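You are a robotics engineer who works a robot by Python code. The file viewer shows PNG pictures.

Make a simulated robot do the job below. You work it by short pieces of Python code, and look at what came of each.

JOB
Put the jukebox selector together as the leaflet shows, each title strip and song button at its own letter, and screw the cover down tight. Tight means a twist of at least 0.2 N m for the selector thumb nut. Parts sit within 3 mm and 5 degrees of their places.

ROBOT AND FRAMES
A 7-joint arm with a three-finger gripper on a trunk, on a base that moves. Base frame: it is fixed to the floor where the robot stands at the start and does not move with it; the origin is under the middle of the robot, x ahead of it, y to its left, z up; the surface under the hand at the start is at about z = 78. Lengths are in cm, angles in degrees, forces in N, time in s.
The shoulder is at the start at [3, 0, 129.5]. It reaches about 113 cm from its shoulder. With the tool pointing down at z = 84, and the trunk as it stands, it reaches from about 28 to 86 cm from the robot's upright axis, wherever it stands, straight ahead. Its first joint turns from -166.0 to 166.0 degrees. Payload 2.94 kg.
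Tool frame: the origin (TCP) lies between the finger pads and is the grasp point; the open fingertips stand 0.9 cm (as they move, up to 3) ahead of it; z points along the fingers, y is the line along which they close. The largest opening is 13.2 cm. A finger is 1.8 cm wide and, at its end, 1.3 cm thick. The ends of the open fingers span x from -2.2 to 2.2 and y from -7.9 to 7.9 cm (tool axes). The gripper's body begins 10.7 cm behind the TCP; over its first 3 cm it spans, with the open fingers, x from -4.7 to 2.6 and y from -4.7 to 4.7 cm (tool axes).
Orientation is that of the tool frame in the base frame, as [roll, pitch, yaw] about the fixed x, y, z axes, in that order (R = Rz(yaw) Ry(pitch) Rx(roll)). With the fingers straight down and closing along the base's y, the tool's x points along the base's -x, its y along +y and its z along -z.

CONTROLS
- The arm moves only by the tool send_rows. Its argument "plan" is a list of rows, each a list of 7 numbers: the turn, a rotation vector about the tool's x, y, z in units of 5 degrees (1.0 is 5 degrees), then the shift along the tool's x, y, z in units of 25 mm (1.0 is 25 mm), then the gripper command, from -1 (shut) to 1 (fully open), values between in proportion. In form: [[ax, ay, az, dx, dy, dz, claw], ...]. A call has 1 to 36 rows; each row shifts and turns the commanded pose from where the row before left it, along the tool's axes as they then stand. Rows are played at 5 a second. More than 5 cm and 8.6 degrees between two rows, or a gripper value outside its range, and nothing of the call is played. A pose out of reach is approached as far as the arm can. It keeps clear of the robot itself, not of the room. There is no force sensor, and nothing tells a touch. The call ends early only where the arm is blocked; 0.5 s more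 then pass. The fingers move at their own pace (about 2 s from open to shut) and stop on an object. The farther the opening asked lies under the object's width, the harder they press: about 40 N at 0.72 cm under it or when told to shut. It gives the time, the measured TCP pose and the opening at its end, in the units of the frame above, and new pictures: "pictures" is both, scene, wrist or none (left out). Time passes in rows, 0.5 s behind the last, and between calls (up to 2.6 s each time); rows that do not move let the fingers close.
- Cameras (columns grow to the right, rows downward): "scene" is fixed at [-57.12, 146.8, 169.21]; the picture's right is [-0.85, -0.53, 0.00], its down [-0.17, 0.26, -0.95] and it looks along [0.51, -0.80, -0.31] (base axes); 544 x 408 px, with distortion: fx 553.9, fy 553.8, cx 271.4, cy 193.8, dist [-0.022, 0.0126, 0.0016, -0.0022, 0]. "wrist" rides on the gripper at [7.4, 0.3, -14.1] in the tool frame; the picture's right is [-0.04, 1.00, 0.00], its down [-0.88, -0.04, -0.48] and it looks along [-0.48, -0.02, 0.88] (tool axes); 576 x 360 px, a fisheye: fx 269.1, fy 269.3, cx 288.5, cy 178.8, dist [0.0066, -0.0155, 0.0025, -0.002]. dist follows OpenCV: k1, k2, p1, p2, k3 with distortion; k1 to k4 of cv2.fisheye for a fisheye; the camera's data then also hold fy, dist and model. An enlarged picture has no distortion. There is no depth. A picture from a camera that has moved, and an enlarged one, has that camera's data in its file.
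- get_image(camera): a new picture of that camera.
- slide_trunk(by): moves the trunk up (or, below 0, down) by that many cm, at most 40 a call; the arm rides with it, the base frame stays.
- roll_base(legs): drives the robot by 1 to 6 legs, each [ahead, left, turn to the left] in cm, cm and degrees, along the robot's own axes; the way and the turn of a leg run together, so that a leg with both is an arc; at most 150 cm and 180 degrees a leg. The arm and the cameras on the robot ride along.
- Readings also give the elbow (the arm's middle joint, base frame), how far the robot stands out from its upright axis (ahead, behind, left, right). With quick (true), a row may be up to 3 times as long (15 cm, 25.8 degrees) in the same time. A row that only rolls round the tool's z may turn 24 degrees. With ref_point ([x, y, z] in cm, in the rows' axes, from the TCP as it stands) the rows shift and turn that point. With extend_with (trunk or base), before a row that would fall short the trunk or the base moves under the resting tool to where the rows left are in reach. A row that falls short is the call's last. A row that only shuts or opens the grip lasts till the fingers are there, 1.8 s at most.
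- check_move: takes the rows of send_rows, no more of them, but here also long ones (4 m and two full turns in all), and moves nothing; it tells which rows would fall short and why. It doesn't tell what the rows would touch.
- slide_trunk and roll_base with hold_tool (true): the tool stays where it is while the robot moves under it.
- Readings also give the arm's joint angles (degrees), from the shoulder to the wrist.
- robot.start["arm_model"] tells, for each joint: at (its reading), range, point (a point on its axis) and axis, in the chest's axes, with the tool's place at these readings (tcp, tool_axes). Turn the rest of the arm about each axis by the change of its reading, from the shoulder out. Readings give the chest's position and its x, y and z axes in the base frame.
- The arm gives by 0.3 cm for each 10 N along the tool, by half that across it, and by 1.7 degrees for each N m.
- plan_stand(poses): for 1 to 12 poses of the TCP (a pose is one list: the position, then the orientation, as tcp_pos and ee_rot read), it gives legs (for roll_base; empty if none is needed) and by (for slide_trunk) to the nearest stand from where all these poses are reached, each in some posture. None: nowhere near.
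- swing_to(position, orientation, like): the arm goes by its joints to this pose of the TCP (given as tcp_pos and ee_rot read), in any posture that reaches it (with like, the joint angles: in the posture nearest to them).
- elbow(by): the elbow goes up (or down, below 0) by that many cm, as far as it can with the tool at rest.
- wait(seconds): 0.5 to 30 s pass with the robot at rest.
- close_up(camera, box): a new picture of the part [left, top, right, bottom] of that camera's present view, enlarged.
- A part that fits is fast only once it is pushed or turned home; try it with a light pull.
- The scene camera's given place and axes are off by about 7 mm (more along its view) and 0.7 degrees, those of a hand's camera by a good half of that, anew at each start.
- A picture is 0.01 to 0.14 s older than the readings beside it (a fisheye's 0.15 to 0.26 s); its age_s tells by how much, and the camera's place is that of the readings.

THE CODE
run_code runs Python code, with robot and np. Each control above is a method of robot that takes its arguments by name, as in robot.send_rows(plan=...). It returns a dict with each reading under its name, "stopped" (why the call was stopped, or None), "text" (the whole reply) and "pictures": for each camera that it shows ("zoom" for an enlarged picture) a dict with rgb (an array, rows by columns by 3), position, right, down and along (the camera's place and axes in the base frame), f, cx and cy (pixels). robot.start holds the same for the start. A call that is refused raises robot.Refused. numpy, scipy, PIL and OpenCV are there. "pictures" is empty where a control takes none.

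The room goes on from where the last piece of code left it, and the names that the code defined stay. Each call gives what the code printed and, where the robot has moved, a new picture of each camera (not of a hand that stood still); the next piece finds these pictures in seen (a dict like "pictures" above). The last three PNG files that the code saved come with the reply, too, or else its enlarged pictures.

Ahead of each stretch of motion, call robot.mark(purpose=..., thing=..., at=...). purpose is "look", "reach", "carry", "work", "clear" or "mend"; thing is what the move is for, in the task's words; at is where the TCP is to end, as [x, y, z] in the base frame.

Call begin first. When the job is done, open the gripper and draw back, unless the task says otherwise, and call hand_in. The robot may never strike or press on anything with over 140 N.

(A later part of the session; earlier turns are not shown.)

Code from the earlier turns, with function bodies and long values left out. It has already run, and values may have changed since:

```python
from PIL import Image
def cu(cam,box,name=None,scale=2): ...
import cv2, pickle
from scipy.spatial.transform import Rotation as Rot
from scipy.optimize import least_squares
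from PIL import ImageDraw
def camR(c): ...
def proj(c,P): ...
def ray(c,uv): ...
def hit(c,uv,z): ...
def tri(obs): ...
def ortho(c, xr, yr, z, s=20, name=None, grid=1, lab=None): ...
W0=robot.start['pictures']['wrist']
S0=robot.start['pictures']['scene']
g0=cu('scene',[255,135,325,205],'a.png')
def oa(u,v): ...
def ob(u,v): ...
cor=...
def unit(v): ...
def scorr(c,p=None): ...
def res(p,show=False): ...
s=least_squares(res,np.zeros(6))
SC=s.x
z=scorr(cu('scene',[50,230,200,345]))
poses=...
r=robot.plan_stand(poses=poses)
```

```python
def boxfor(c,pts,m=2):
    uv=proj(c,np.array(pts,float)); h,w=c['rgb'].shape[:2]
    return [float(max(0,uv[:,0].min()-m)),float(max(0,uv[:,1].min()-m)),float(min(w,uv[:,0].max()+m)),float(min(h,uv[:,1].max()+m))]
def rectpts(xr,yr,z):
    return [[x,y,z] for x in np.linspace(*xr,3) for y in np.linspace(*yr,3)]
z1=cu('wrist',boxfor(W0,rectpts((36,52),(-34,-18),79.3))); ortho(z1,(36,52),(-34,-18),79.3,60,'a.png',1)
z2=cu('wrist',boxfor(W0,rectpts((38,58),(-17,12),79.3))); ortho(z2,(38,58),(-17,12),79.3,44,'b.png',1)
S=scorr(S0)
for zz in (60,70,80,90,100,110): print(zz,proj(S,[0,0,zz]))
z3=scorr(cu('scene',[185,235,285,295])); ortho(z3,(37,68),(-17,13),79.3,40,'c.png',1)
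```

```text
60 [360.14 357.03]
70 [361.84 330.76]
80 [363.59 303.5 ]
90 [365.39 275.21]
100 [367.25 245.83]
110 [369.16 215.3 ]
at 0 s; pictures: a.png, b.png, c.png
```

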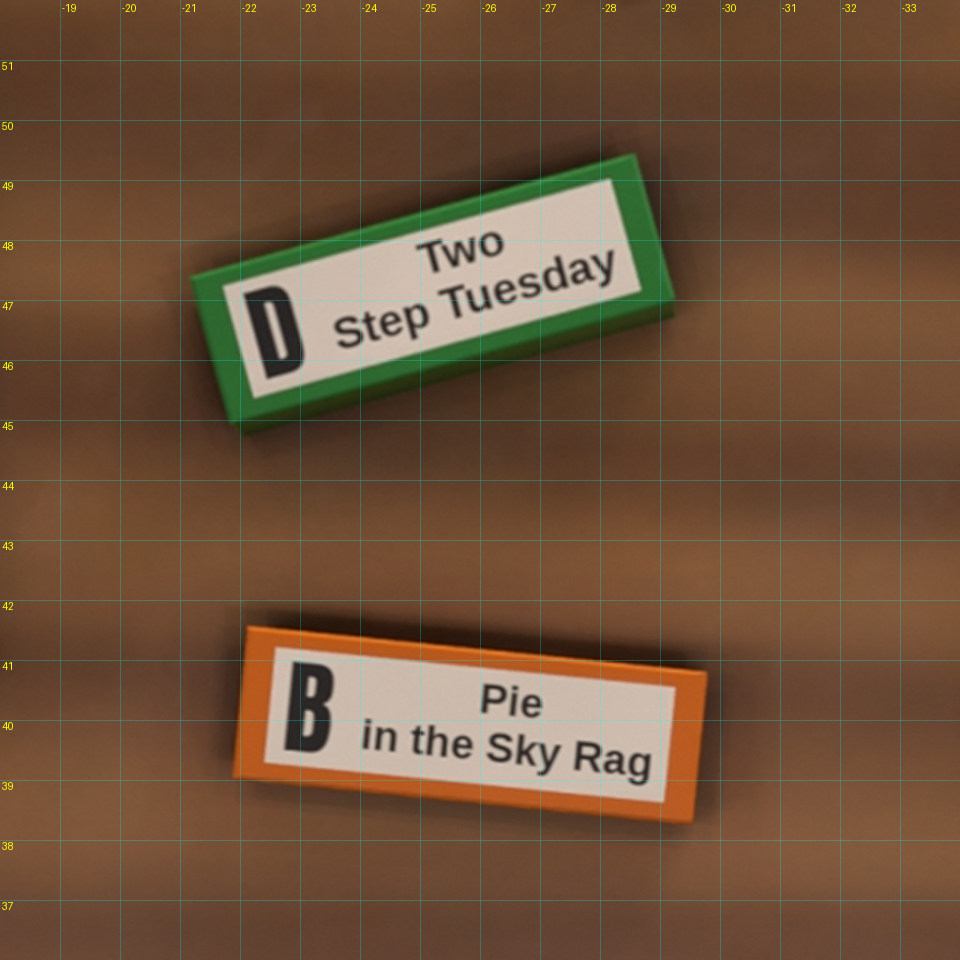

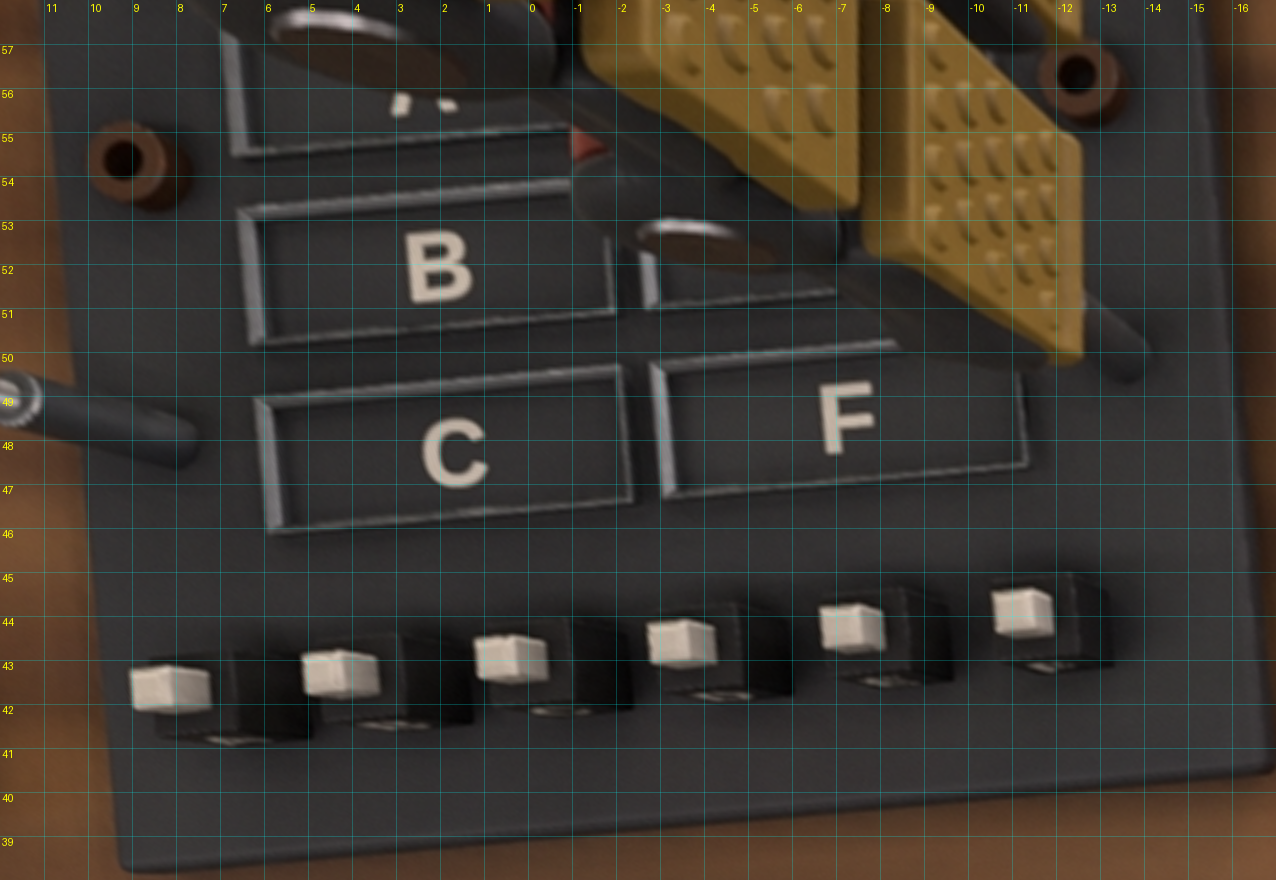

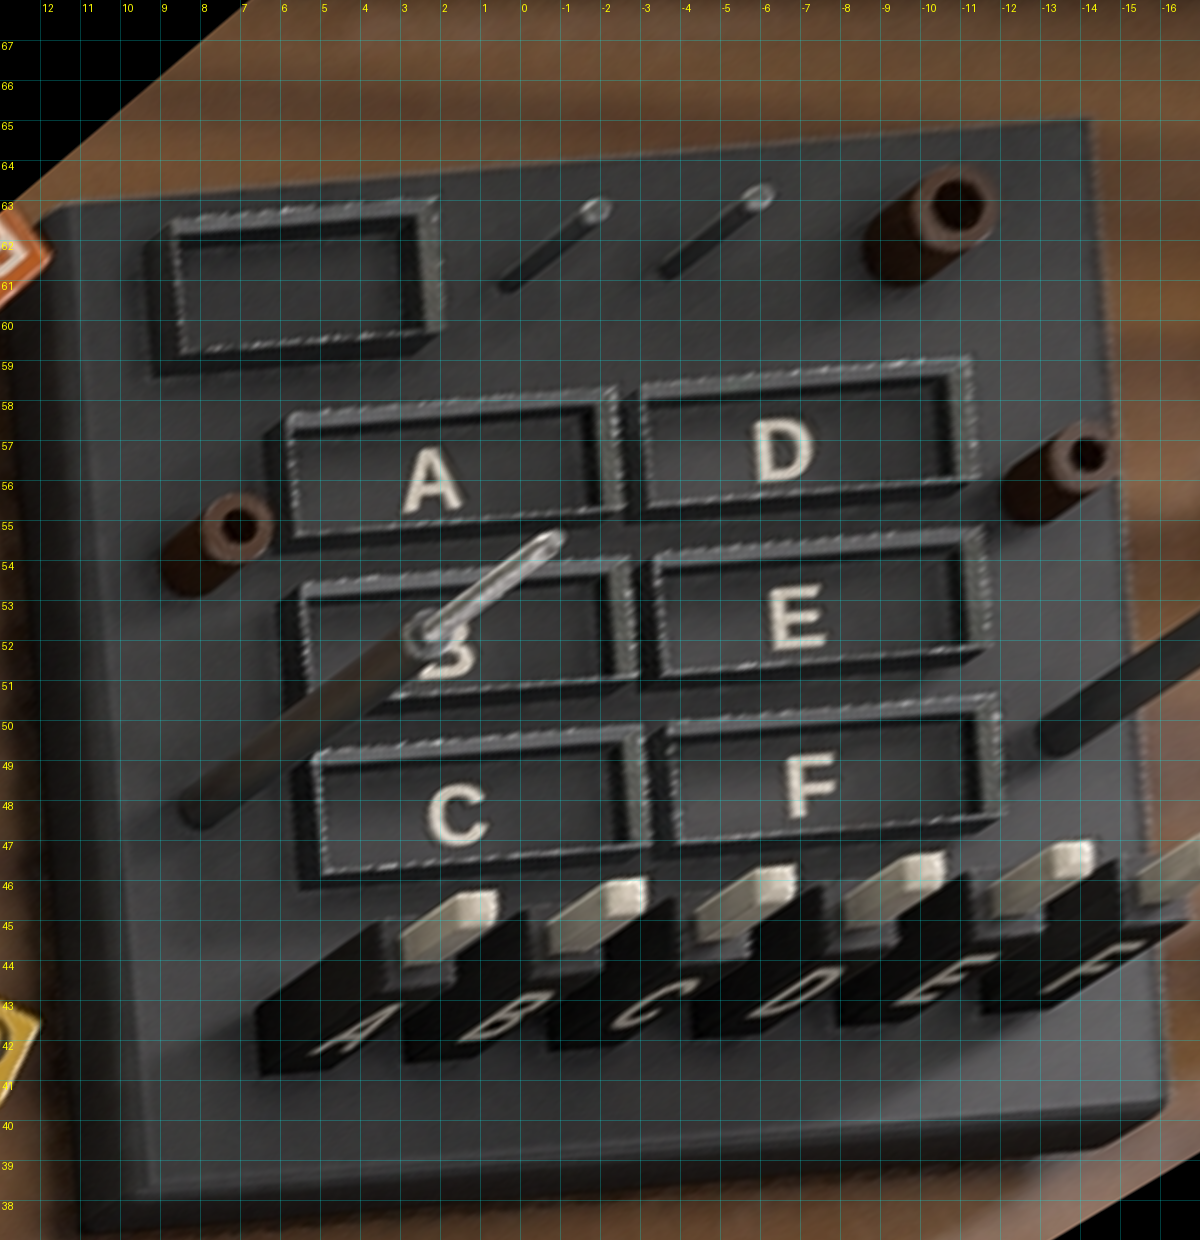

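```python
import time
def Rt(yaw): return Rot.from_euler('xyz',[180,0,yaw],degrees=True).as_matrix()
def Rof(e): return Rot.from_euler('xyz',e,degrees=True).as_matrix()
V={}; last=robot.start
def snap(name,zoom=4,cols=(108,468),rows=(0,320)):
    t=time.time(); w=robot.get_image(camera='wrist'); c=w['pictures']['wrist']
    st=576/zoom*0.86; tiles=[]
    xs=np.linspace(cols[0],cols[1],int(np.ceil((cols[1]-cols[0])/st))+1); ys=np.linspace(rows[0],rows[1],int(np.ceil((rows[1]-rows[0])/st))+1)
    for i in range(len(xs)-1):
        for j in range(len(ys)-1):
            tiles.append(cu('wrist',[max(0,xs[i]-3),max(0,ys[j]-3),xs[i+1]+3,ys[j+1]+3]))
    V[name]=dict(cam=c,tiles=tiles,tcp=np.array(last['tcp_pos']),rot=np.array(last['ee_rot']),gap=last['finger_gap'])
    R=Rof(last['ee_rot'])
    print(name,'cam in tool',R.T@(c['position']-last['tcp_pos']),(R.T@camR(c).T).T.round(4).tolist(),len(tiles),round(time.time()-t,1))
snap('v0')
cmd=dict(p=np.array([44.55,-29.58,104.98]),R=Rof([180,-0.1,180]),g=13.2)
def mkrows(wps,start=None):
    # wps: (pos, yaw or R or None, gap or None, step cm[, min rows])
    s=start or cmd; p=s['p'].copy(); R=s['R'].copy(); g=s['g']; rows=[]
    for w in wps:
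        p1=p.copy() if w[0] is None else np.array(w[0],float)
        R1=R if w[1] is None else (Rt(w[1]) if np.isscalar(w[1]) else w[1])
        g1=g if w[2] is None else w[2]; st=w[3] if len(w)>3 else 4.5
        rv=Rot.from_matrix(R.T@R1).as_rotvec(); ang=np.degrees(np.linalg.norm(rv))
        n=int(max(1,np.ceil(np.linalg.norm(p1-p)/st-1e-6),np.ceil(ang/8.4),w[4] if len(w)>4 else 1))
        dp=(p1-p)/n
        for i in range(n):
            rows.append(list(np.degrees(rv)/n/5)+list(R.T@dp/2.5)+[float(np.clip(g1/6.6-1,-1,1))])
            R=R@Rot.from_rotvec(rv/n).as_matrix(); p=p+dp
        g=g1
    return [[float(x) for x in r] for r in rows],dict(p=p,R=R,g=g)
def report(r):
    global last
    last=r
    e=Rot.from_matrix(Rof(r['ee_rot'])@cmd['R'].T).as_rotvec(degrees=True)
    print('t',r['clock'],'tcp',r['tcp_pos'],r['ee_rot'],'gap',r['finger_gap'],'err',np.array(r['tcp_pos'])-cmd['p'],e,'stop',r['stopped'],'J',r['joint angles'])
def go(*wps):
    rows,end=mkrows(wps)
    for i in range(0,len(rows),36):
        r=robot.send_rows(plan=rows[i:i+36])
        if r['stopped']: print(r['text']); break
    cmd.update(end); report(r); return r
robot.mark(purpose='reach',thing='title strip B',at=[39.9,-25.8,81.3])
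r=go(([39.9,-25.8,90],264.4,4.2)); print(r['text'])
snap('v1')
```

```text
v0 cam in tool [  7.28   0.18 -14.15] [[-0.0425, 0.9991, -0.0017], [-0.8783, -0.0381, -0.4765], [-0.4762, -0.0188, 0.8792]] 9 5.9
t 3.2 tcp [39.9, -25.73, 90.24] [-179.9, -0.2, -95.7] gap 4.15 err [-0.    0.07  0.24] [-0.21 -0.08 -0.1 ] stop None J [35.1, 23.5, 39.2, 103.7, -0.1, 13.1, -119.2]
clock: 3.2
tcp_pos: [39.9, -25.73, 90.24]
ee_rot: [-179.9, -0.2, -95.7]
finger_gap: 4.15
joint angles: [35.1, 23.5, 39.2, 103.7, -0.1, 13.1, -119.2]
elbow: [28.01, -17.79, 156.44]
joints allow a turn about the tool's z of: [290.0, -50.0]
trunk travel left (down, up): [-35.9, 18.1]
robot x, y, heading: [-0.06, -0.1, -0.1]
stands out: [46.1, 27.0, 27.6, 35.3]
chest position: [0.5, -0.27, 129.52]
chest axes: [[1.0, 0.0, -0.0038], [0.0, 1.0, 0.0014], [0.0038, -0.0014, 1.0]]
v1 cam in tool [  7.55   0.41 -13.98] [[-0.045, 0.999, 0.0004], [-0.8785, -0.0394, -0.476], [-0.4755, -0.0218, 0.8794]] 9 6.2
at 3 s; pictures: scene, wrist, 042_zoom.png, 043_zoom.png, 044_zoom.png
```

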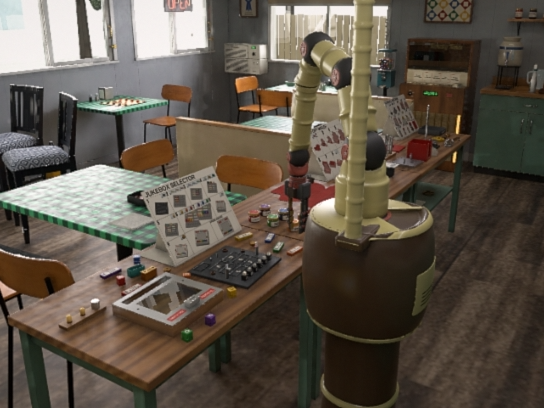

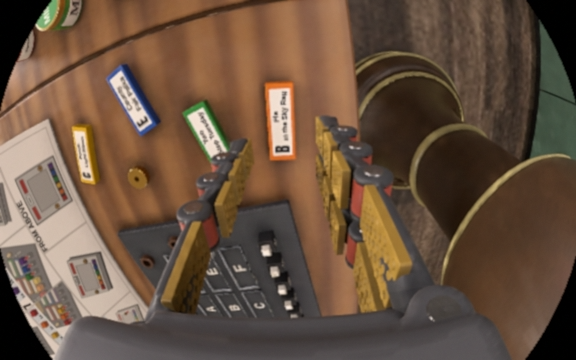

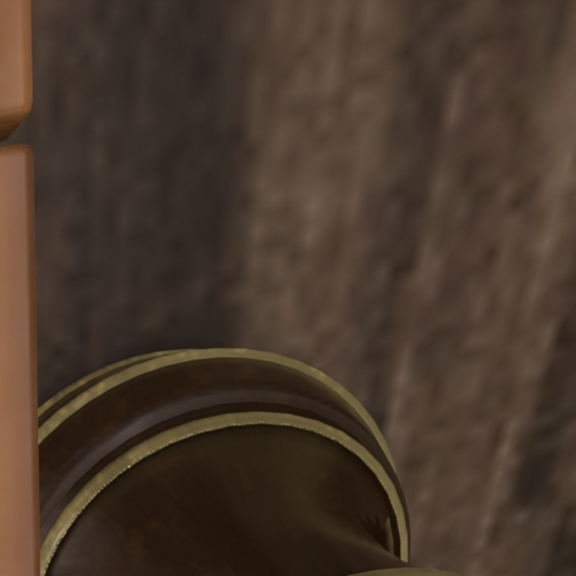

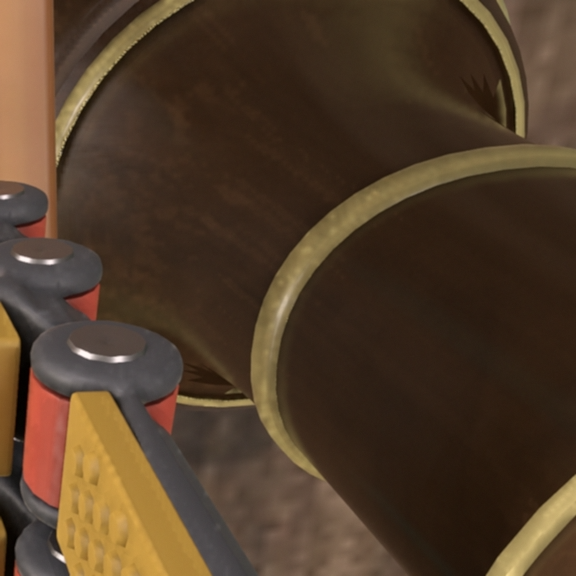

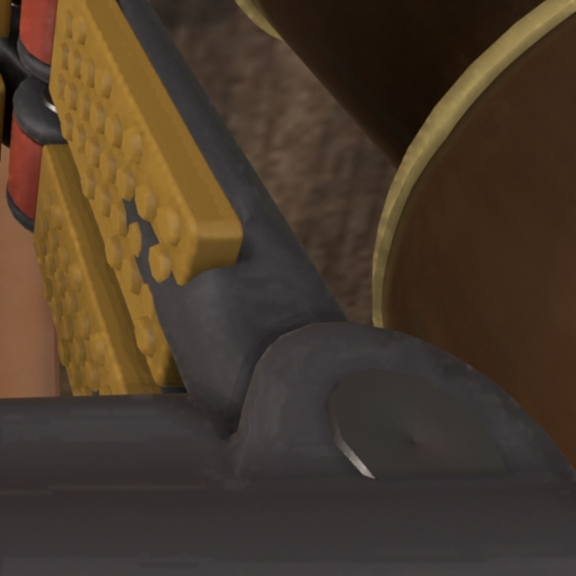

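```python
f1=cu('wrist',[215,70,365,200],'a.png'); print(f1['f'],f1['cx'],f1['cy'])
g1=scorr(cu('scene',[270,185,330,255-15],'b.png'))
print(proj(g1,last['tcp_pos'])*2, proj(g1,np.array(last['tcp_pos'])+[0,0,-3])*2)
```

```text
949.7 281.6 458.3
[472.35 566.09] [470.6  673.51]
at 3 s; pictures: a.png, b.png
```

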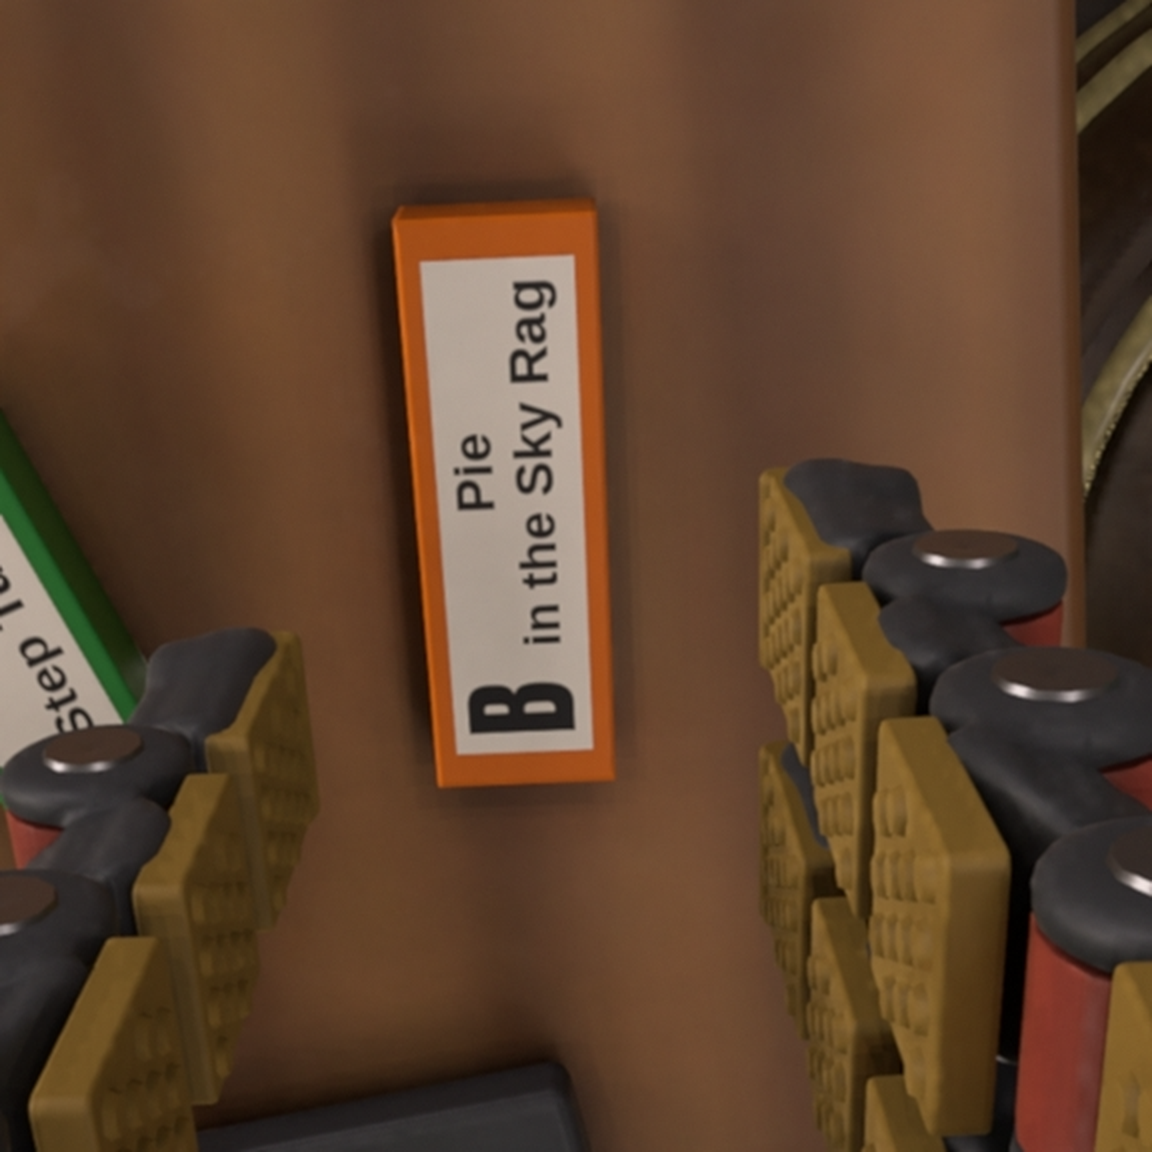

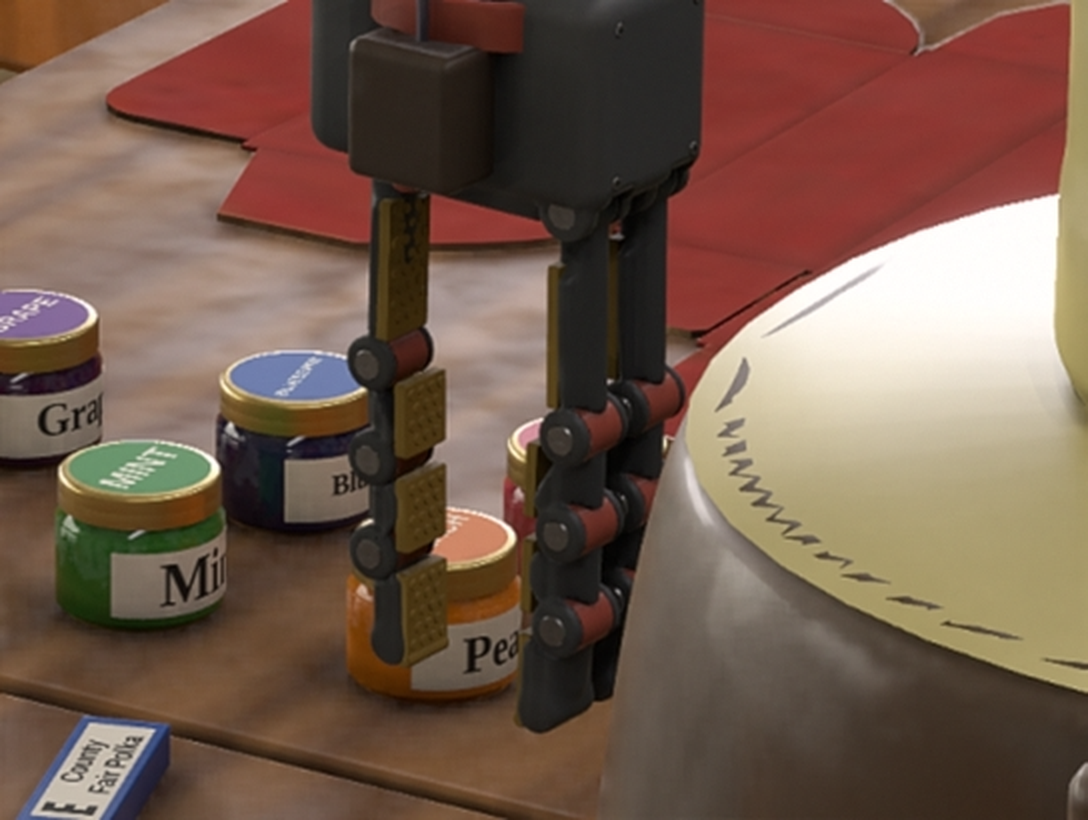

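```python
HE0=dict(t=np.array([7.41,0.29,-14.08]),R=camR(dict(right=[-0.0437,0.999,-0.0006],down=[-0.8784,-0.0388,-0.4762],along=[-0.4758,-0.0203,0.8793])))
HE=dict(t=HE0['t'].copy(),R=HE0['R'].copy())   # R: rows = camera axes in tool
def toolcam(c):
    d=dict(c); d['position']=HE['t']; d['right'],d['down'],d['along']=HE['R']; return d
def d2n(u,v): return ((u+.5)/2-.5,(v+.5)/2-.5)
ft=toolcam(f1)
for uv in [(760,474),(760,648),(760,750),(762,903),(300,636),(319,808)]:
    print(hit(ft,d2n(*uv),3.0))
def initpose(n):
    v=V[n]; c=v['cam']
    Ra=camR(c).T@HE0['R']; pa=c['position']-Ra@HE0['t']
    Rb=Rof(v['rot']); R=Rot.from_matrix([Ra,Rb]).mean().as_matrix()
    v['p0']=(pa+v['tcp'])/2; v['R0']=R; v['p']=v['p0'].copy(); v['R']=R.copy()
def campose(n):
    v=V[n]; return v['p']+v['R']@HE['t'], HE['R']@v['R'].T
def sampleq(n,q):
    v=V[n]; sh=q.shape[:-1]; q=q.reshape(-1,3)
    c=dict(v['cam']); c['position']=np.zeros(3); c['right'],c['down'],c['along']=np.eye(3)
    def rm(img,uv):
        N=len(uv); M=(-N)%1000; uv=np.concatenate([uv,np.zeros((M,2))]).astype(np.float32).reshape(-1,1000,2)
        return cv2.remap(np.ascontiguousarray(img),uv[...,0],uv[...,1],cv2.INTER_CUBIC).reshape(-1,3)[:N]
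    out=rm(c['rgb'],proj(c,q)); best=np.zeros(len(q)); zz=np.maximum(q[:,2],1e-3); x=q[:,0]/zz; y=q[:,1]/zz
    for t in v['tiles']:
        u=t['f']*x+t['cx']; w=t['f']*y+t['cy']; h,wd=t['rgb'].shape[:2]
        m=(u>1)&(u<wd-2)&(w>1)&(w<h-2)&(t['f']>best)
        if m.any(): out[m]=rm(t['rgb'],np.stack([u[m],w[m]],-1)); best[m]=t['f']
    return out.reshape(sh+(3,))
def sample(n,P):
    C,Rc=campose(n); return sampleq(n,(P-C)@Rc.T)
def Rz(a): return Rot.from_euler('z',a,degrees=True).as_matrix()
def gridpts(xr,yr,z,s):
    H=int(round((xr[1]-xr[0])*s)); W=int(round((yr[1]-yr[0])*s))
    X=xr[1]-np.arange(H)/s; Y=yr[1]-np.arange(W)/s
    return np.stack([np.repeat(X[:,None],W,1),np.repeat(Y[None],H,0),np.full((H,W),float(z))],-1)
def drawgrid(im,xr,yr,s,grid):
    I=Image.fromarray(im); d=ImageDraw.Draw(I,'RGBA'); H,W=im.shape[:2]
    if grid:
        for x in np.arange(np.ceil(xr[0]/grid)*grid,xr[1],grid):
            v=(xr[1]-x)*s; d.line([0,v,W,v],fill=(0,255,255,50)); d.text((2,v),'%g'%x,fill=(255,255,0))
        for y in np.arange(np.ceil(yr[0]/grid)*grid,yr[1],grid):
            u=(yr[1]-y)*s; d.line([u,0,u,H],fill=(0,255,255,50)); d.text((u+2,2),'%g'%y,fill=(255,255,0))
    return I
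def O(n,xr,yr,z,s=40,name=None,grid=1,F=None):
    P=gridpts(xr,yr,z,s)
    if F is not None: P=P@F[1].T+F[0]
    im=sample(n,P)
    if name: drawgrid(im,xr,yr,s,grid).save(name)
    return im
for n in V: initpose(n)
O('v0',(35,70),(-38,12),79.3,24,'a.png',2);O('v1',(35,70),(-38,12),79.3,24,'b.png',2)
```

```text
[2.66 1.88 3.  ]
[0.99 1.89 3.  ]
[-0.06  1.89  3.  ]
[-1.76  1.92  3.  ]
[ 1.3  -2.47  3.  ]
[-0.5  -2.47  3.  ]
at 3 s; pictures: a.png, b.png
```

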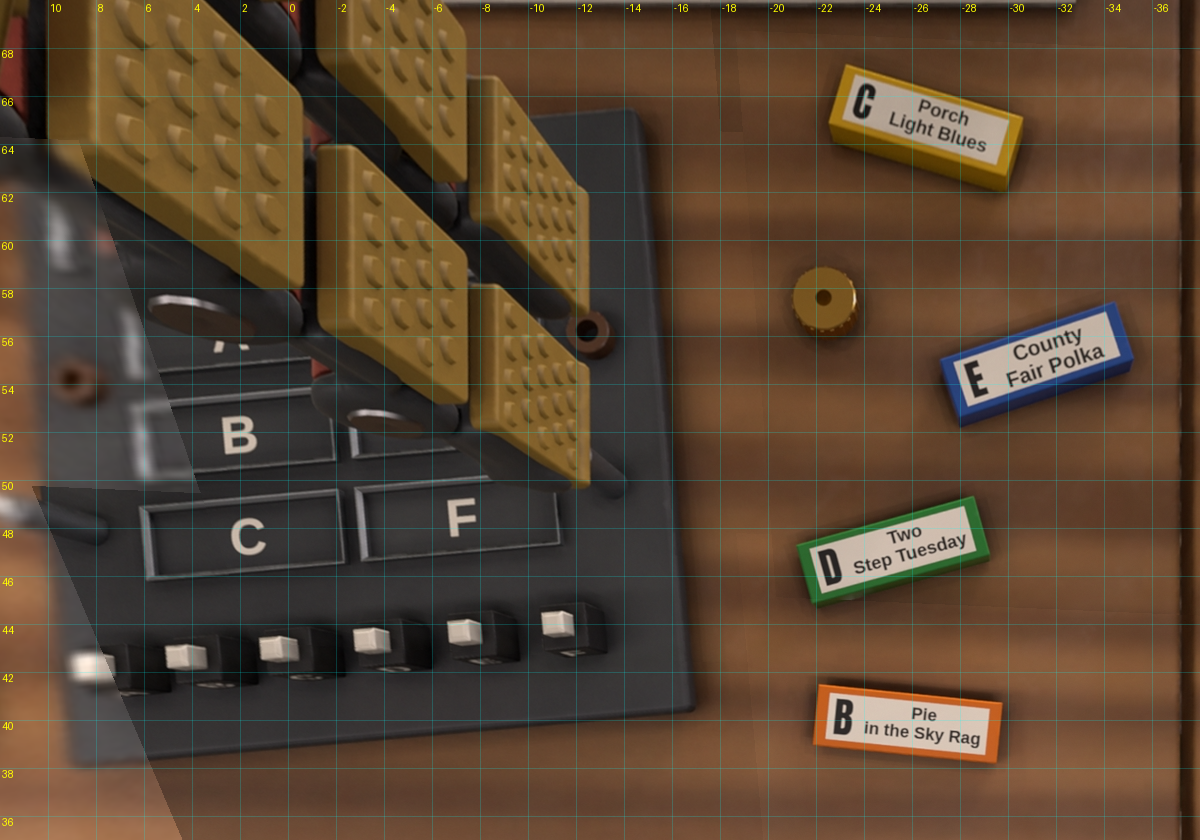

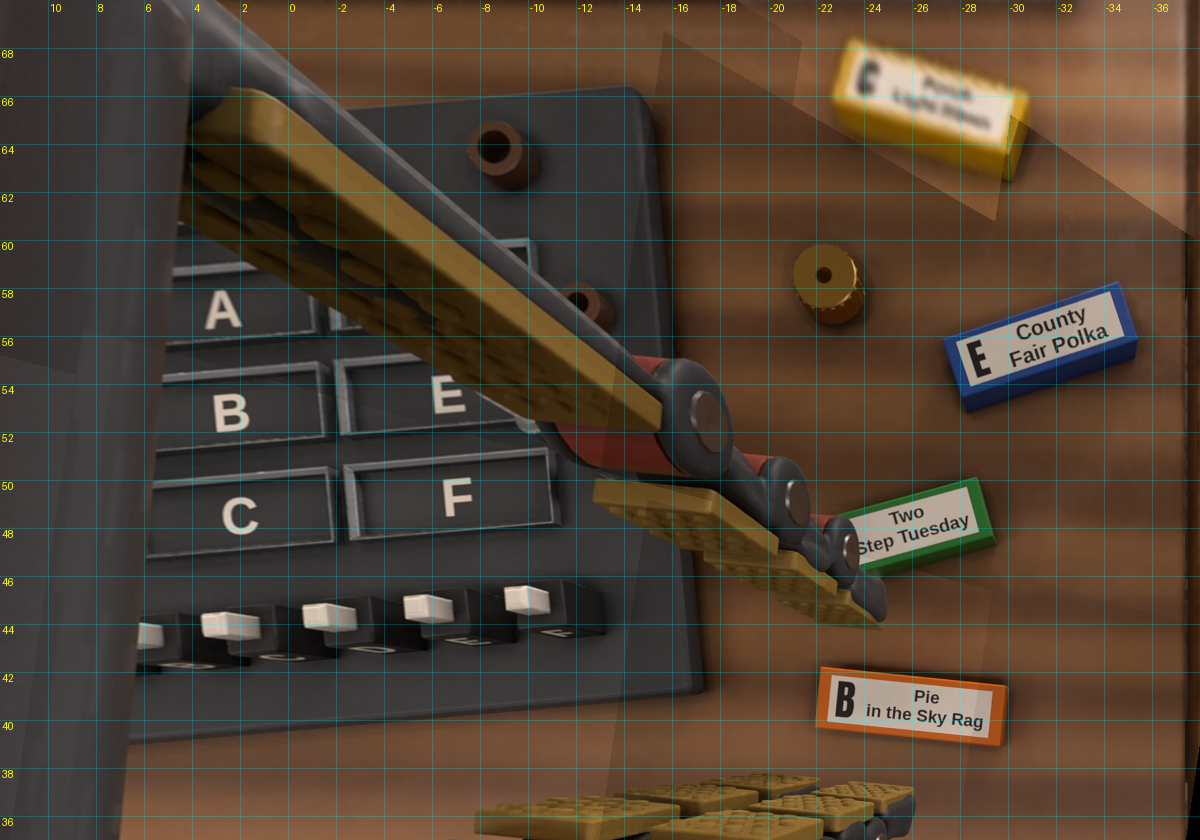

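```python
PT={}   # name -> dict(P, obs={view: unit ray in camera frame}, grp)
FO=[]   # finger observations (ray in camera frame, tool point, sigma x, sigma y)
def camray(c,uv): return camR(c)@ray(c,uv)
for uv,P in [((760,474),(2.2,2.18,3)),((762,903),(-2.2,2.18,3)),((300,636),(.9,-2.18,3)),((319,808),(-.9,-2.18,3))]:
    FO.append((camray(f1,d2n(*uv)),np.array(P,float)))
def feat(im):
    g=cv2.cvtColor(im,cv2.COLOR_RGB2GRAY).astype(np.float32); g=np.log(g+12)
    return cv2.GaussianBlur(g,(0,0),1.2)-cv2.GaussianBlur(g,(0,0),8)
def q_of(n,P):
    C,Rc=campose(n); return unit(Rc@(np.asarray(P,float)-C))
def onz(n,q,z):
    C,Rc=campose(n); d=Rc.T@q; return C+d*(z-C[2])/d[2]
def match(name,n,sr=1.3,s=40,thr=0.7,guess=None):
    pt=PT[name]; h=pt['h']; P=onz(pt['ref'],pt['obs'][pt['ref']],pt['P'][2])
    T=feat(O(pt['ref'],(P[0]-h-.5,P[0]+h+.5),(P[1]-h-.5,P[1]+h+.5),P[2],s)); k=int(.5*s); T=T[k:-k,k:-k]
    G=P if guess is None else np.array([guess[0],guess[1],P[2]])
    I=feat(O(n,(G[0]-h-sr,G[0]+h+sr),(G[1]-h-sr,G[1]+h+sr),P[2],s))
    M=cv2.matchTemplate(I,T,cv2.TM_CCOEFF_NORMED); i,j=np.unravel_index(M.argmax(),M.shape); sc=M[i,j]
    if sc<thr or i in(0,M.shape[0]-1) or j in(0,M.shape[1]-1):
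        pt['obs'].pop(n,None); return None
    di=.5*(M[i-1,j]-M[i+1,j])/(M[i-1,j]-2*sc+M[i+1,j]); dj=.5*(M[i,j-1]-M[i,j+1])/(M[i,j-1]-2*sc+M[i,j+1])
    Q=G+np.array([sr-(i+di)/s,sr-(j+dj)/s,0]); pt['obs'][n]=q_of(n,Q); return round(float(sc),2)
def addpt(name,n,P,h=0.9,grp=None):
    PT[name]=dict(P=np.array(P,float),obs={n:q_of(n,P)},ref=n,h=h,grp=grp,live=True)
def matchall(n,**k):
    out={}
    for name,pt in PT.items():
        if pt['ref']!=n and pt['live'] and pt['h']:
            r=match(name,n,**k)
            if r: out[name]=r
    print(n,out)
def BA(views=None,fixHE=False,show=True):
    vs=[n for n in (views or V)]; ps=[k for k,p in PT.items() if sum(n in vs for n in p['obs'])>1]
    grps=sorted({PT[k]['grp'] for k in ps if PT[k]['grp']})
    x0=np.concatenate([HE['t']-HE0['t'],Rot.from_matrix(HE0['R'].T@HE['R']).as_rotvec(degrees=True)]+[np.r_[V[n]['p']-V[n]['p0'],Rot.from_matrix(V[n]['R']@V[n]['R0'].T).as_rotvec(degrees=True)] for n in vs]+[PT[k]['P'] for k in ps])
    ob=[(i,vs.index(n),q) for i,k in enumerate(ps) for n,q in PT[k]['obs'].items() if n in vs]
    pi=np.array([o[0] for o in ob]); vi=np.array([o[1] for o in ob]); Q=np.array([o[2] for o in ob])
    R0=np.array([V[n]['R0'] for n in vs]); p0=np.array([V[n]['p0'] for n in vs]); nv=len(vs)
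    gi=[[i for i,k in enumerate(ps) if PT[k]['grp']==g] for g in grps]
    sp=np.array([V[n].get('sig',[.07]*3+[.07]*3) for n in vs])
    def unpack(x):
        t=HE0['t']+x[:3]; Rh=HE0['R']@Rot.from_rotvec(x[3:6],degrees=True).as_matrix()
        d=x[6:6+6*nv].reshape(-1,6); R=Rot.from_rotvec(d[:,3:],degrees=True).as_matrix()@R0
        return t,Rh,d,p0+d[:,:3],R,x[6+6*nv:].reshape(-1,3)
    def f(x,raw=False):
        t,Rh,d,p,R,P=unpack(x)
        L=np.einsum('nji,nj->ni',R[vi],P[pi]-p[vi])-t; q=L@Rh.T; e=np.cross(q,Q)
        if raw: return np.linalg.norm(e,axis=1)
        out=[(e/0.015).ravel(),x[:3]/.4,x[3:6]/.4,(d/sp).ravel()]
        for r,Pf in FO: out.append(np.cross(Rh@(Pf-t),r)/0.04)
        for g in gi: out.append((P[g,2]-P[g,2].mean())/0.02)
        return np.concatenate(out)
    s=least_squares(f,x0,loss='soft_l1',f_scale=2.5)
    t,Rh,d,p,R,P=unpack(s.x); HE['t']=t; HE['R']=Rh
    for i,n in enumerate(vs): V[n]['p']=p[i]; V[n]['R']=R[i]
    for i,k in enumerate(ps): PT[k]['P']=P[i].copy()
    e=f(s.x,True)
    if show:
        print('HE',s.x[:6],'rms',np.sqrt((e**2).mean()).round(3),'bad',[(ps[a],vs[b],round(c,2)) for a,b,c in zip(pi,vi,e) if c>0.05])
        for i,n in enumerate(vs): print(' ',n,d[i])
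        for g,ii in zip(grps,gi): print(' z',g,P[ii,2].mean().round(3))
for k,P in dict(sB1=(40.1,-23.2),sB2=(39.8,-28),sD2=(47.7,-27.5),sD3=(47.2,-25.3),sE1=(54.2,-28.8),sE2=(55.6,-33.2),sC1=(65.8,-24.1),sC2=(64.6,-28.2)).items(): addpt(k,'v0',(*P,79.3),0.8,'strip')
for k,P in dict(LC=(47.6,1.65),LF=(48.4,-7.25),LB=(51.85,2.05)).items(): addpt(k,'v0',(*P,79.3),0.9,'plate')
addpt('nut1','v0',(57.6,-22.3,79.3),0.7)
for i,P in enumerate([(44.05,-11.0),(43.7,-7.0),(43.3,-3.15),(42.95,.7)]):
    Q=onz('v0',q_of('v0',(*P,79.3)),82.0); addpt('stem'+'FEDC'[i],'v0',Q,0.6,'stem')
matchall('v1'); BA(); matchall('v1',sr=.4); BA()
for k,p in PT.items(): print(k,p['P'])
```

```text
v1 {'sB1': 0.99, 'sB2': 0.98, 'sD2': 0.98, 'sD3': 0.98, 'sE1': 0.99, 'sE2': 0.98, 'LC': 0.98, 'LF': 0.99, 'LB': 0.99, 'nut1': 0.96, 'stemF': 0.94, 'stemE': 0.95, 'stemD': 0.95, 'stemC': 0.94}
HE [-0.52  0.26  0.07  0.14 -0.17 -0.2 ] rms 0.004 bad []
  v0 [ 0.03 -0.03  0.01 -0.   -0.01 -0.01]
  v1 [-0.03  0.03 -0.01 -0.01  0.    0.01]
 z plate 79.713
 z stem 82.659
 z strip 79.649
v1 {'sB1': 0.99, 'sB2': 0.99, 'sD2': 1.0, 'sD3': 1.0, 'sE1': 1.0, 'sE2': 0.99, 'LC': 1.0, 'LF': 1.0, 'LB': 0.99, 'nut1': 0.96, 'stemF': 0.94, 'stemE': 0.95, 'stemD': 0.95, 'stemC': 0.94}
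HE [-0.51  0.26  0.07  0.15 -0.16 -0.2 ] rms 0.004 bad []
  v0 [ 0.02 -0.03  0.01 -0.   -0.01 -0.01]
  v1 [-0.02  0.03 -0.01 -0.01  0.    0.01]
 z plate 79.713
 z stem 82.648
 z strip 79.646
sB1 [ 40.52 -22.95  79.64]
sB2 [ 40.21 -27.7   79.65]
sD2 [ 48.03 -27.23  79.65]
sD3 [ 47.54 -25.05  79.65]
sE1 [ 54.44 -28.54  79.65]
sE2 [ 55.81 -32.9   79.65]
sC1 [ 65.8 -24.1  79.3]
sC2 [ 64.6 -28.2  79.3]
LC [48.03  1.61 79.71]
LF [48.79 -7.21 79.71]
LB [52.24  1.98 79.71]
nut1 [ 57.76 -22.14  79.77]
stemF [ 43.97 -12.27  82.64]
stemE [43.67 -8.6  82.65]
stemD [43.32 -5.06 82.65]
stemC [43.01 -1.53 82.65]
at 3 s; pictures: none, as the robot has not moved
```

```python
from scipy.ndimage import gaussian_filter1d
def edgeobs(n,A,B,nr,r=0.2,pol=0,N=12,ch=None,minc=4):
    # search along nr for the strongest edge; pol +1: brighter along nr
    A,B,nr=[np.asarray(a,float) for a in (A,B,nr)]; ts=(np.arange(N*5)+.5)/(N*5); ds=np.linspace(-r-.06,r+.06,int((r+.06)*200)+1)
    P=A+(B-A)*ts[:,None,None]+ds[None,:,None]*nr
    im=sample(n,P).astype(float).reshape(N,5,-1,3).mean(1); Pm=P.reshape(N,5,-1,3).mean(1)
    g=gaussian_filter1d(im,1.5,axis=1,order=1)
    if ch is not None: sgn=g@np.array(ch,float)
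    else: sgn=g.mean(2)
    m=np.linalg.norm(g,axis=2) if pol==0 else sgn*pol
    out=[]
    for i in range(N):
        j=6+m[i,6:-6].argmax(); a,b,c=m[i,j-1:j+2]
        if b*4<minc or b<a or b<c: continue
        dj=.5*(a-c)/(a-2*b+c-1e-9); out.append(q_of(n,Pm[i,j]+dj*(ds[1]-ds[0])*nr))
    return out
def fitmodel(views,model,x0,free,rs=(0.25,0.1),show=True,prior=None):
    # model(x) -> list of (A,B,nr,pol[,ch]); free: indices
    x=np.array(x0,float); free=list(free)
    for r in rs:
        ob=[]
        for n in views:
            C,Rc=campose(n)
            for k,e in enumerate(model(x)):
                L=np.linalg.norm(np.array(e[1])-e[0])
                for q in edgeobs(n,e[0],e[1],e[2],r,e[3],N=int(np.clip(L*4,2,14)),ch=e[4] if len(e)>4 else None): ob.append((k,C,Rc.T@q))
        ki=np.array([o[0] for o in ob]); Cs=np.array([o[1] for o in ob]); D=np.array([o[2] for o in ob])
        def f(y,raw=False):
            xx=x.copy(); xx[free]=y; M=model(xx); A=np.array([e[0] for e in M])[ki]; B=np.array([e[1] for e in M])[ki]
            nn=np.cross(B-A,D); nn/=np.linalg.norm(nn,axis=1)[:,None]; e=((A-Cs)*nn).sum(1)
            if raw or prior is None: return e
            return np.r_[e,[0.02*(xx[i]-x0[i])/sg for i,sg in prior.items()]]
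        s=least_squares(f,x[free],loss='cauchy',f_scale=0.015); x[free]=s.x
    e=f(s.x,True)
    if show: print('fit',x.round(3).tolist(),'n',len(e),'inl',(abs(e)<.03).sum(),'med',np.median(abs(e)).round(3))
    return x
def pose6(x): return np.array(x[:3]),Rot.from_euler('xyz',[x[4],x[5],x[3]],degrees=True).as_matrix()
def rectedges(x,hx,hy,z=0,pol=0,m=0.1,ch=None,sides='xXyY'):
    p,R=pose6(x); E={'X':((hx,-hy+m,z),(hx,hy-m,z),(1,0,0)),'x':((-hx,-hy+m,z),(-hx,hy-m,z),(-1,0,0)),'Y':((-hx+m,hy,z),(hx-m,hy,z),(0,1,0)),'y':((-hx+m,-hy,z),(hx-m,-hy,z),(0,-1,0))}
    return [(p+R@E[s][0],p+R@E[s][1],R@E[s][2],pol,ch) for s in sides]
def mlabel(x): return rectedges(x,x[6]/2,x[7]/2,0,-1,ch=(0,.5,.5))
def overlay(n,segs,name,center,half=6,s=None):
    # perspective picture of view n round 'center', with 3D segments drawn
    C,Rc=campose(n); a=unit(np.asarray(center)-C); rt=unit(np.cross(Rc[1],a)); dn=np.cross(a,rt); dist=np.linalg.norm(np.asarray(center)-C)
    s=s or 500/half; g=(np.arange(int(2*half*s))/s-half)
    P=center+g[None,:,None]*rt+g[:,None,None]*dn
    I=Image.fromarray(sample(n,P)); d=ImageDraw.Draw(I,'RGBA')
    def pp(X):
        v=np.asarray(X)-C; v=v*dist/(v@a); return ((v@rt+half)*s,(v@dn+half)*s)
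    for e in segs: d.line([pp(e[0]),pp(e[1])],fill=(0,255,255,170),width=1)
    I.save(name)
    global OV; OV[name]=lambda u,v:(C,unit(center+(u/s-half)*rt+(v/s-half)*dn-C))
OV={}
def boxsegs(x,hx,hy,z0,z1):
    p,R=pose6(x); c=[(hx,hy),(hx,-hy),(-hx,-hy),(-hx,hy)]; S=[]
    for i in range(4):
        a,b=c[i],c[(i+1)%4]
        S+=[(p+R@[*a,z0],p+R@[*b,z0]),(p+R@[*a,z1],p+R@[*b,z1]),(p+R@[*a,z0],p+R@[*a,z1])]
    return S
xB=fitmodel(['v0','v1'],mlabel,[40.35,-25.6,79.65,-5.6,0,0,1.93,6.65],[0,1,2,3,6,7])
xE=fitmodel(['v0','v1'],mlabel,[55.2,-31,79.65,17.5,0,0,1.93,6.65],[0,1,2,3,6,7])
overlay('v1',boxsegs(xE,1.24,3.8,0,-1.3),'a.png',xE[:3],5)
overlay('v1',boxsegs(xB,1.24,3.8,0,-1.3),'b.png',xB[:3],5)
```

```text
fit [40.28, -25.507, 79.604, -5.986, 0.0, 0.0, 1.919, 6.632] n 80 inl 80 med 0.002
fit [55.277, -30.9, 79.653, 18.108, 0.0, 0.0, 1.921, 6.623] n 80 inl 80 med 0.001
at 3 s; pictures: a.png, b.png
```

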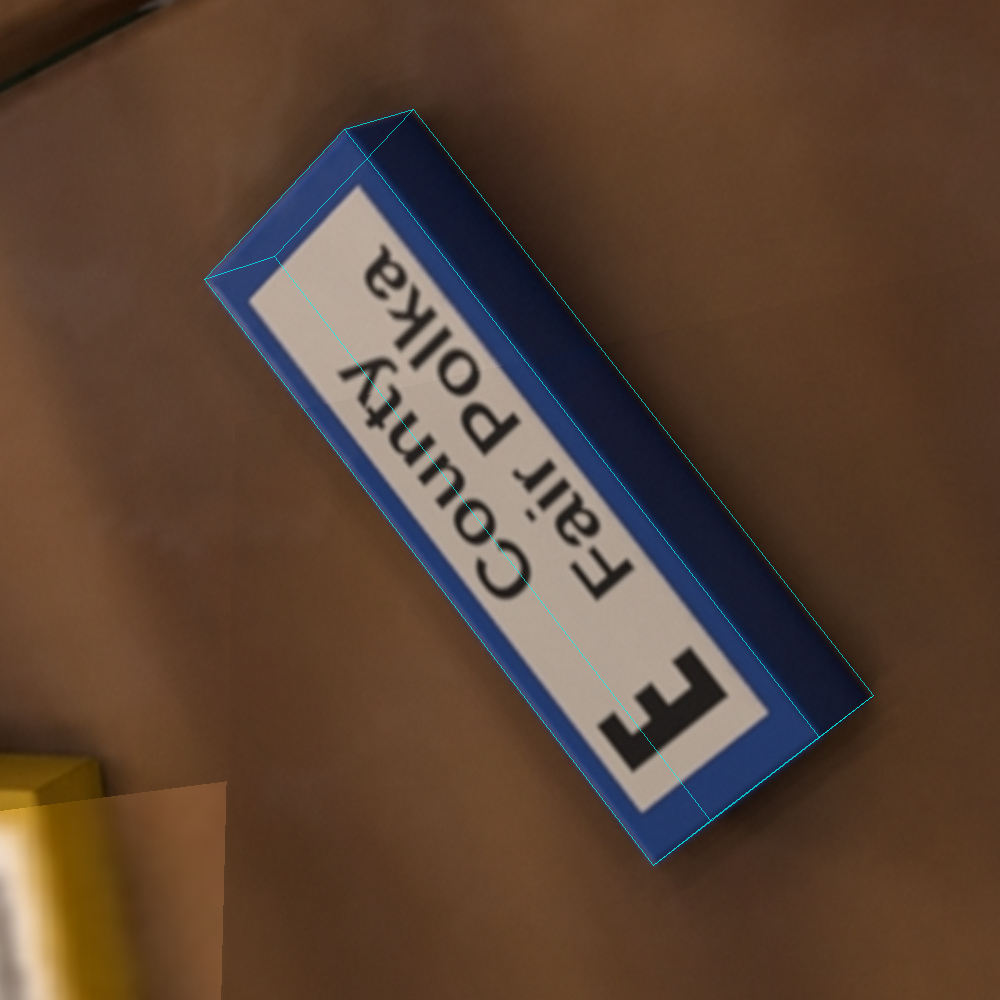

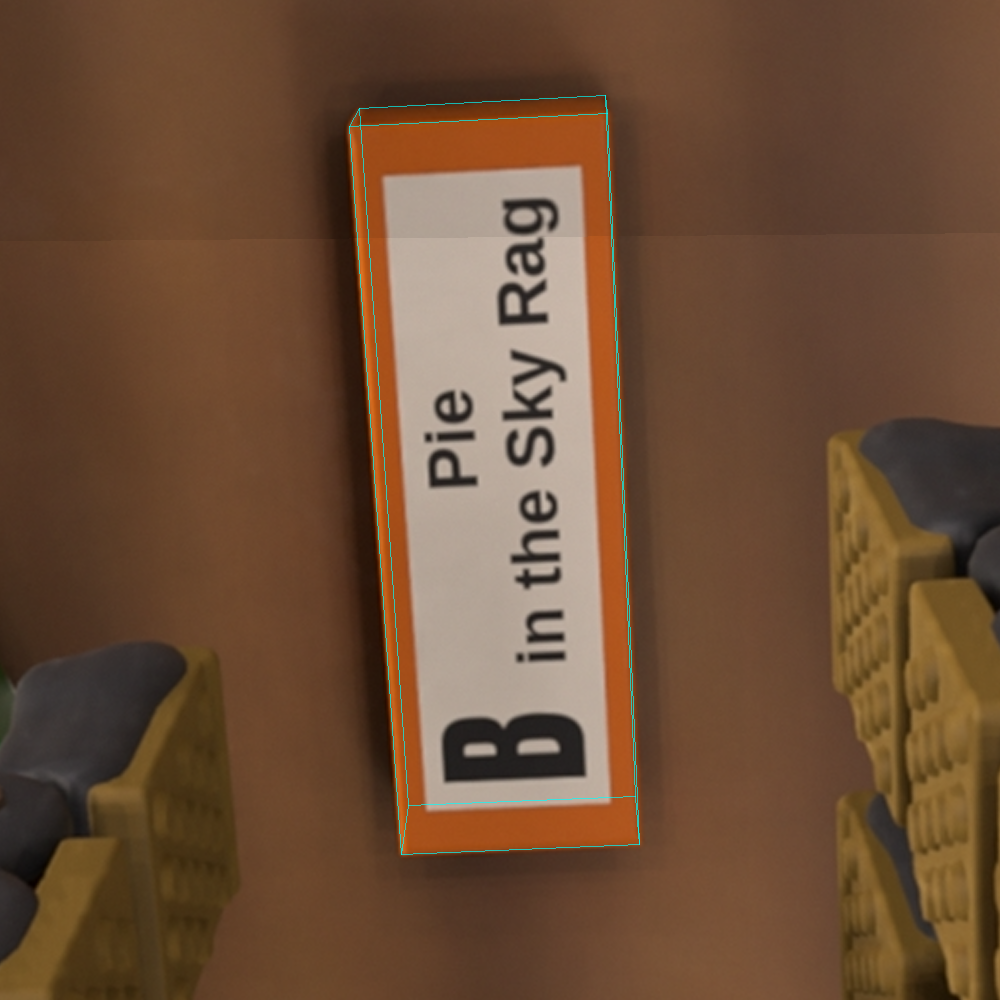

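```python
xF=[48.8,-7.2,79.7,4.9,0,0]
overlay('v1',boxsegs(xF,1.52,4.1,0,.4),'a.png',np.array(xF[:3]),5)
overlay('v0',boxsegs([48.03,1.61,79.7,4.9,0,0],1.52,4.1,0,.4),'b.png',np.array([48.03,1.61,79.7]),5)
```

```text
at 3 s; pictures: a.png, b.png
```

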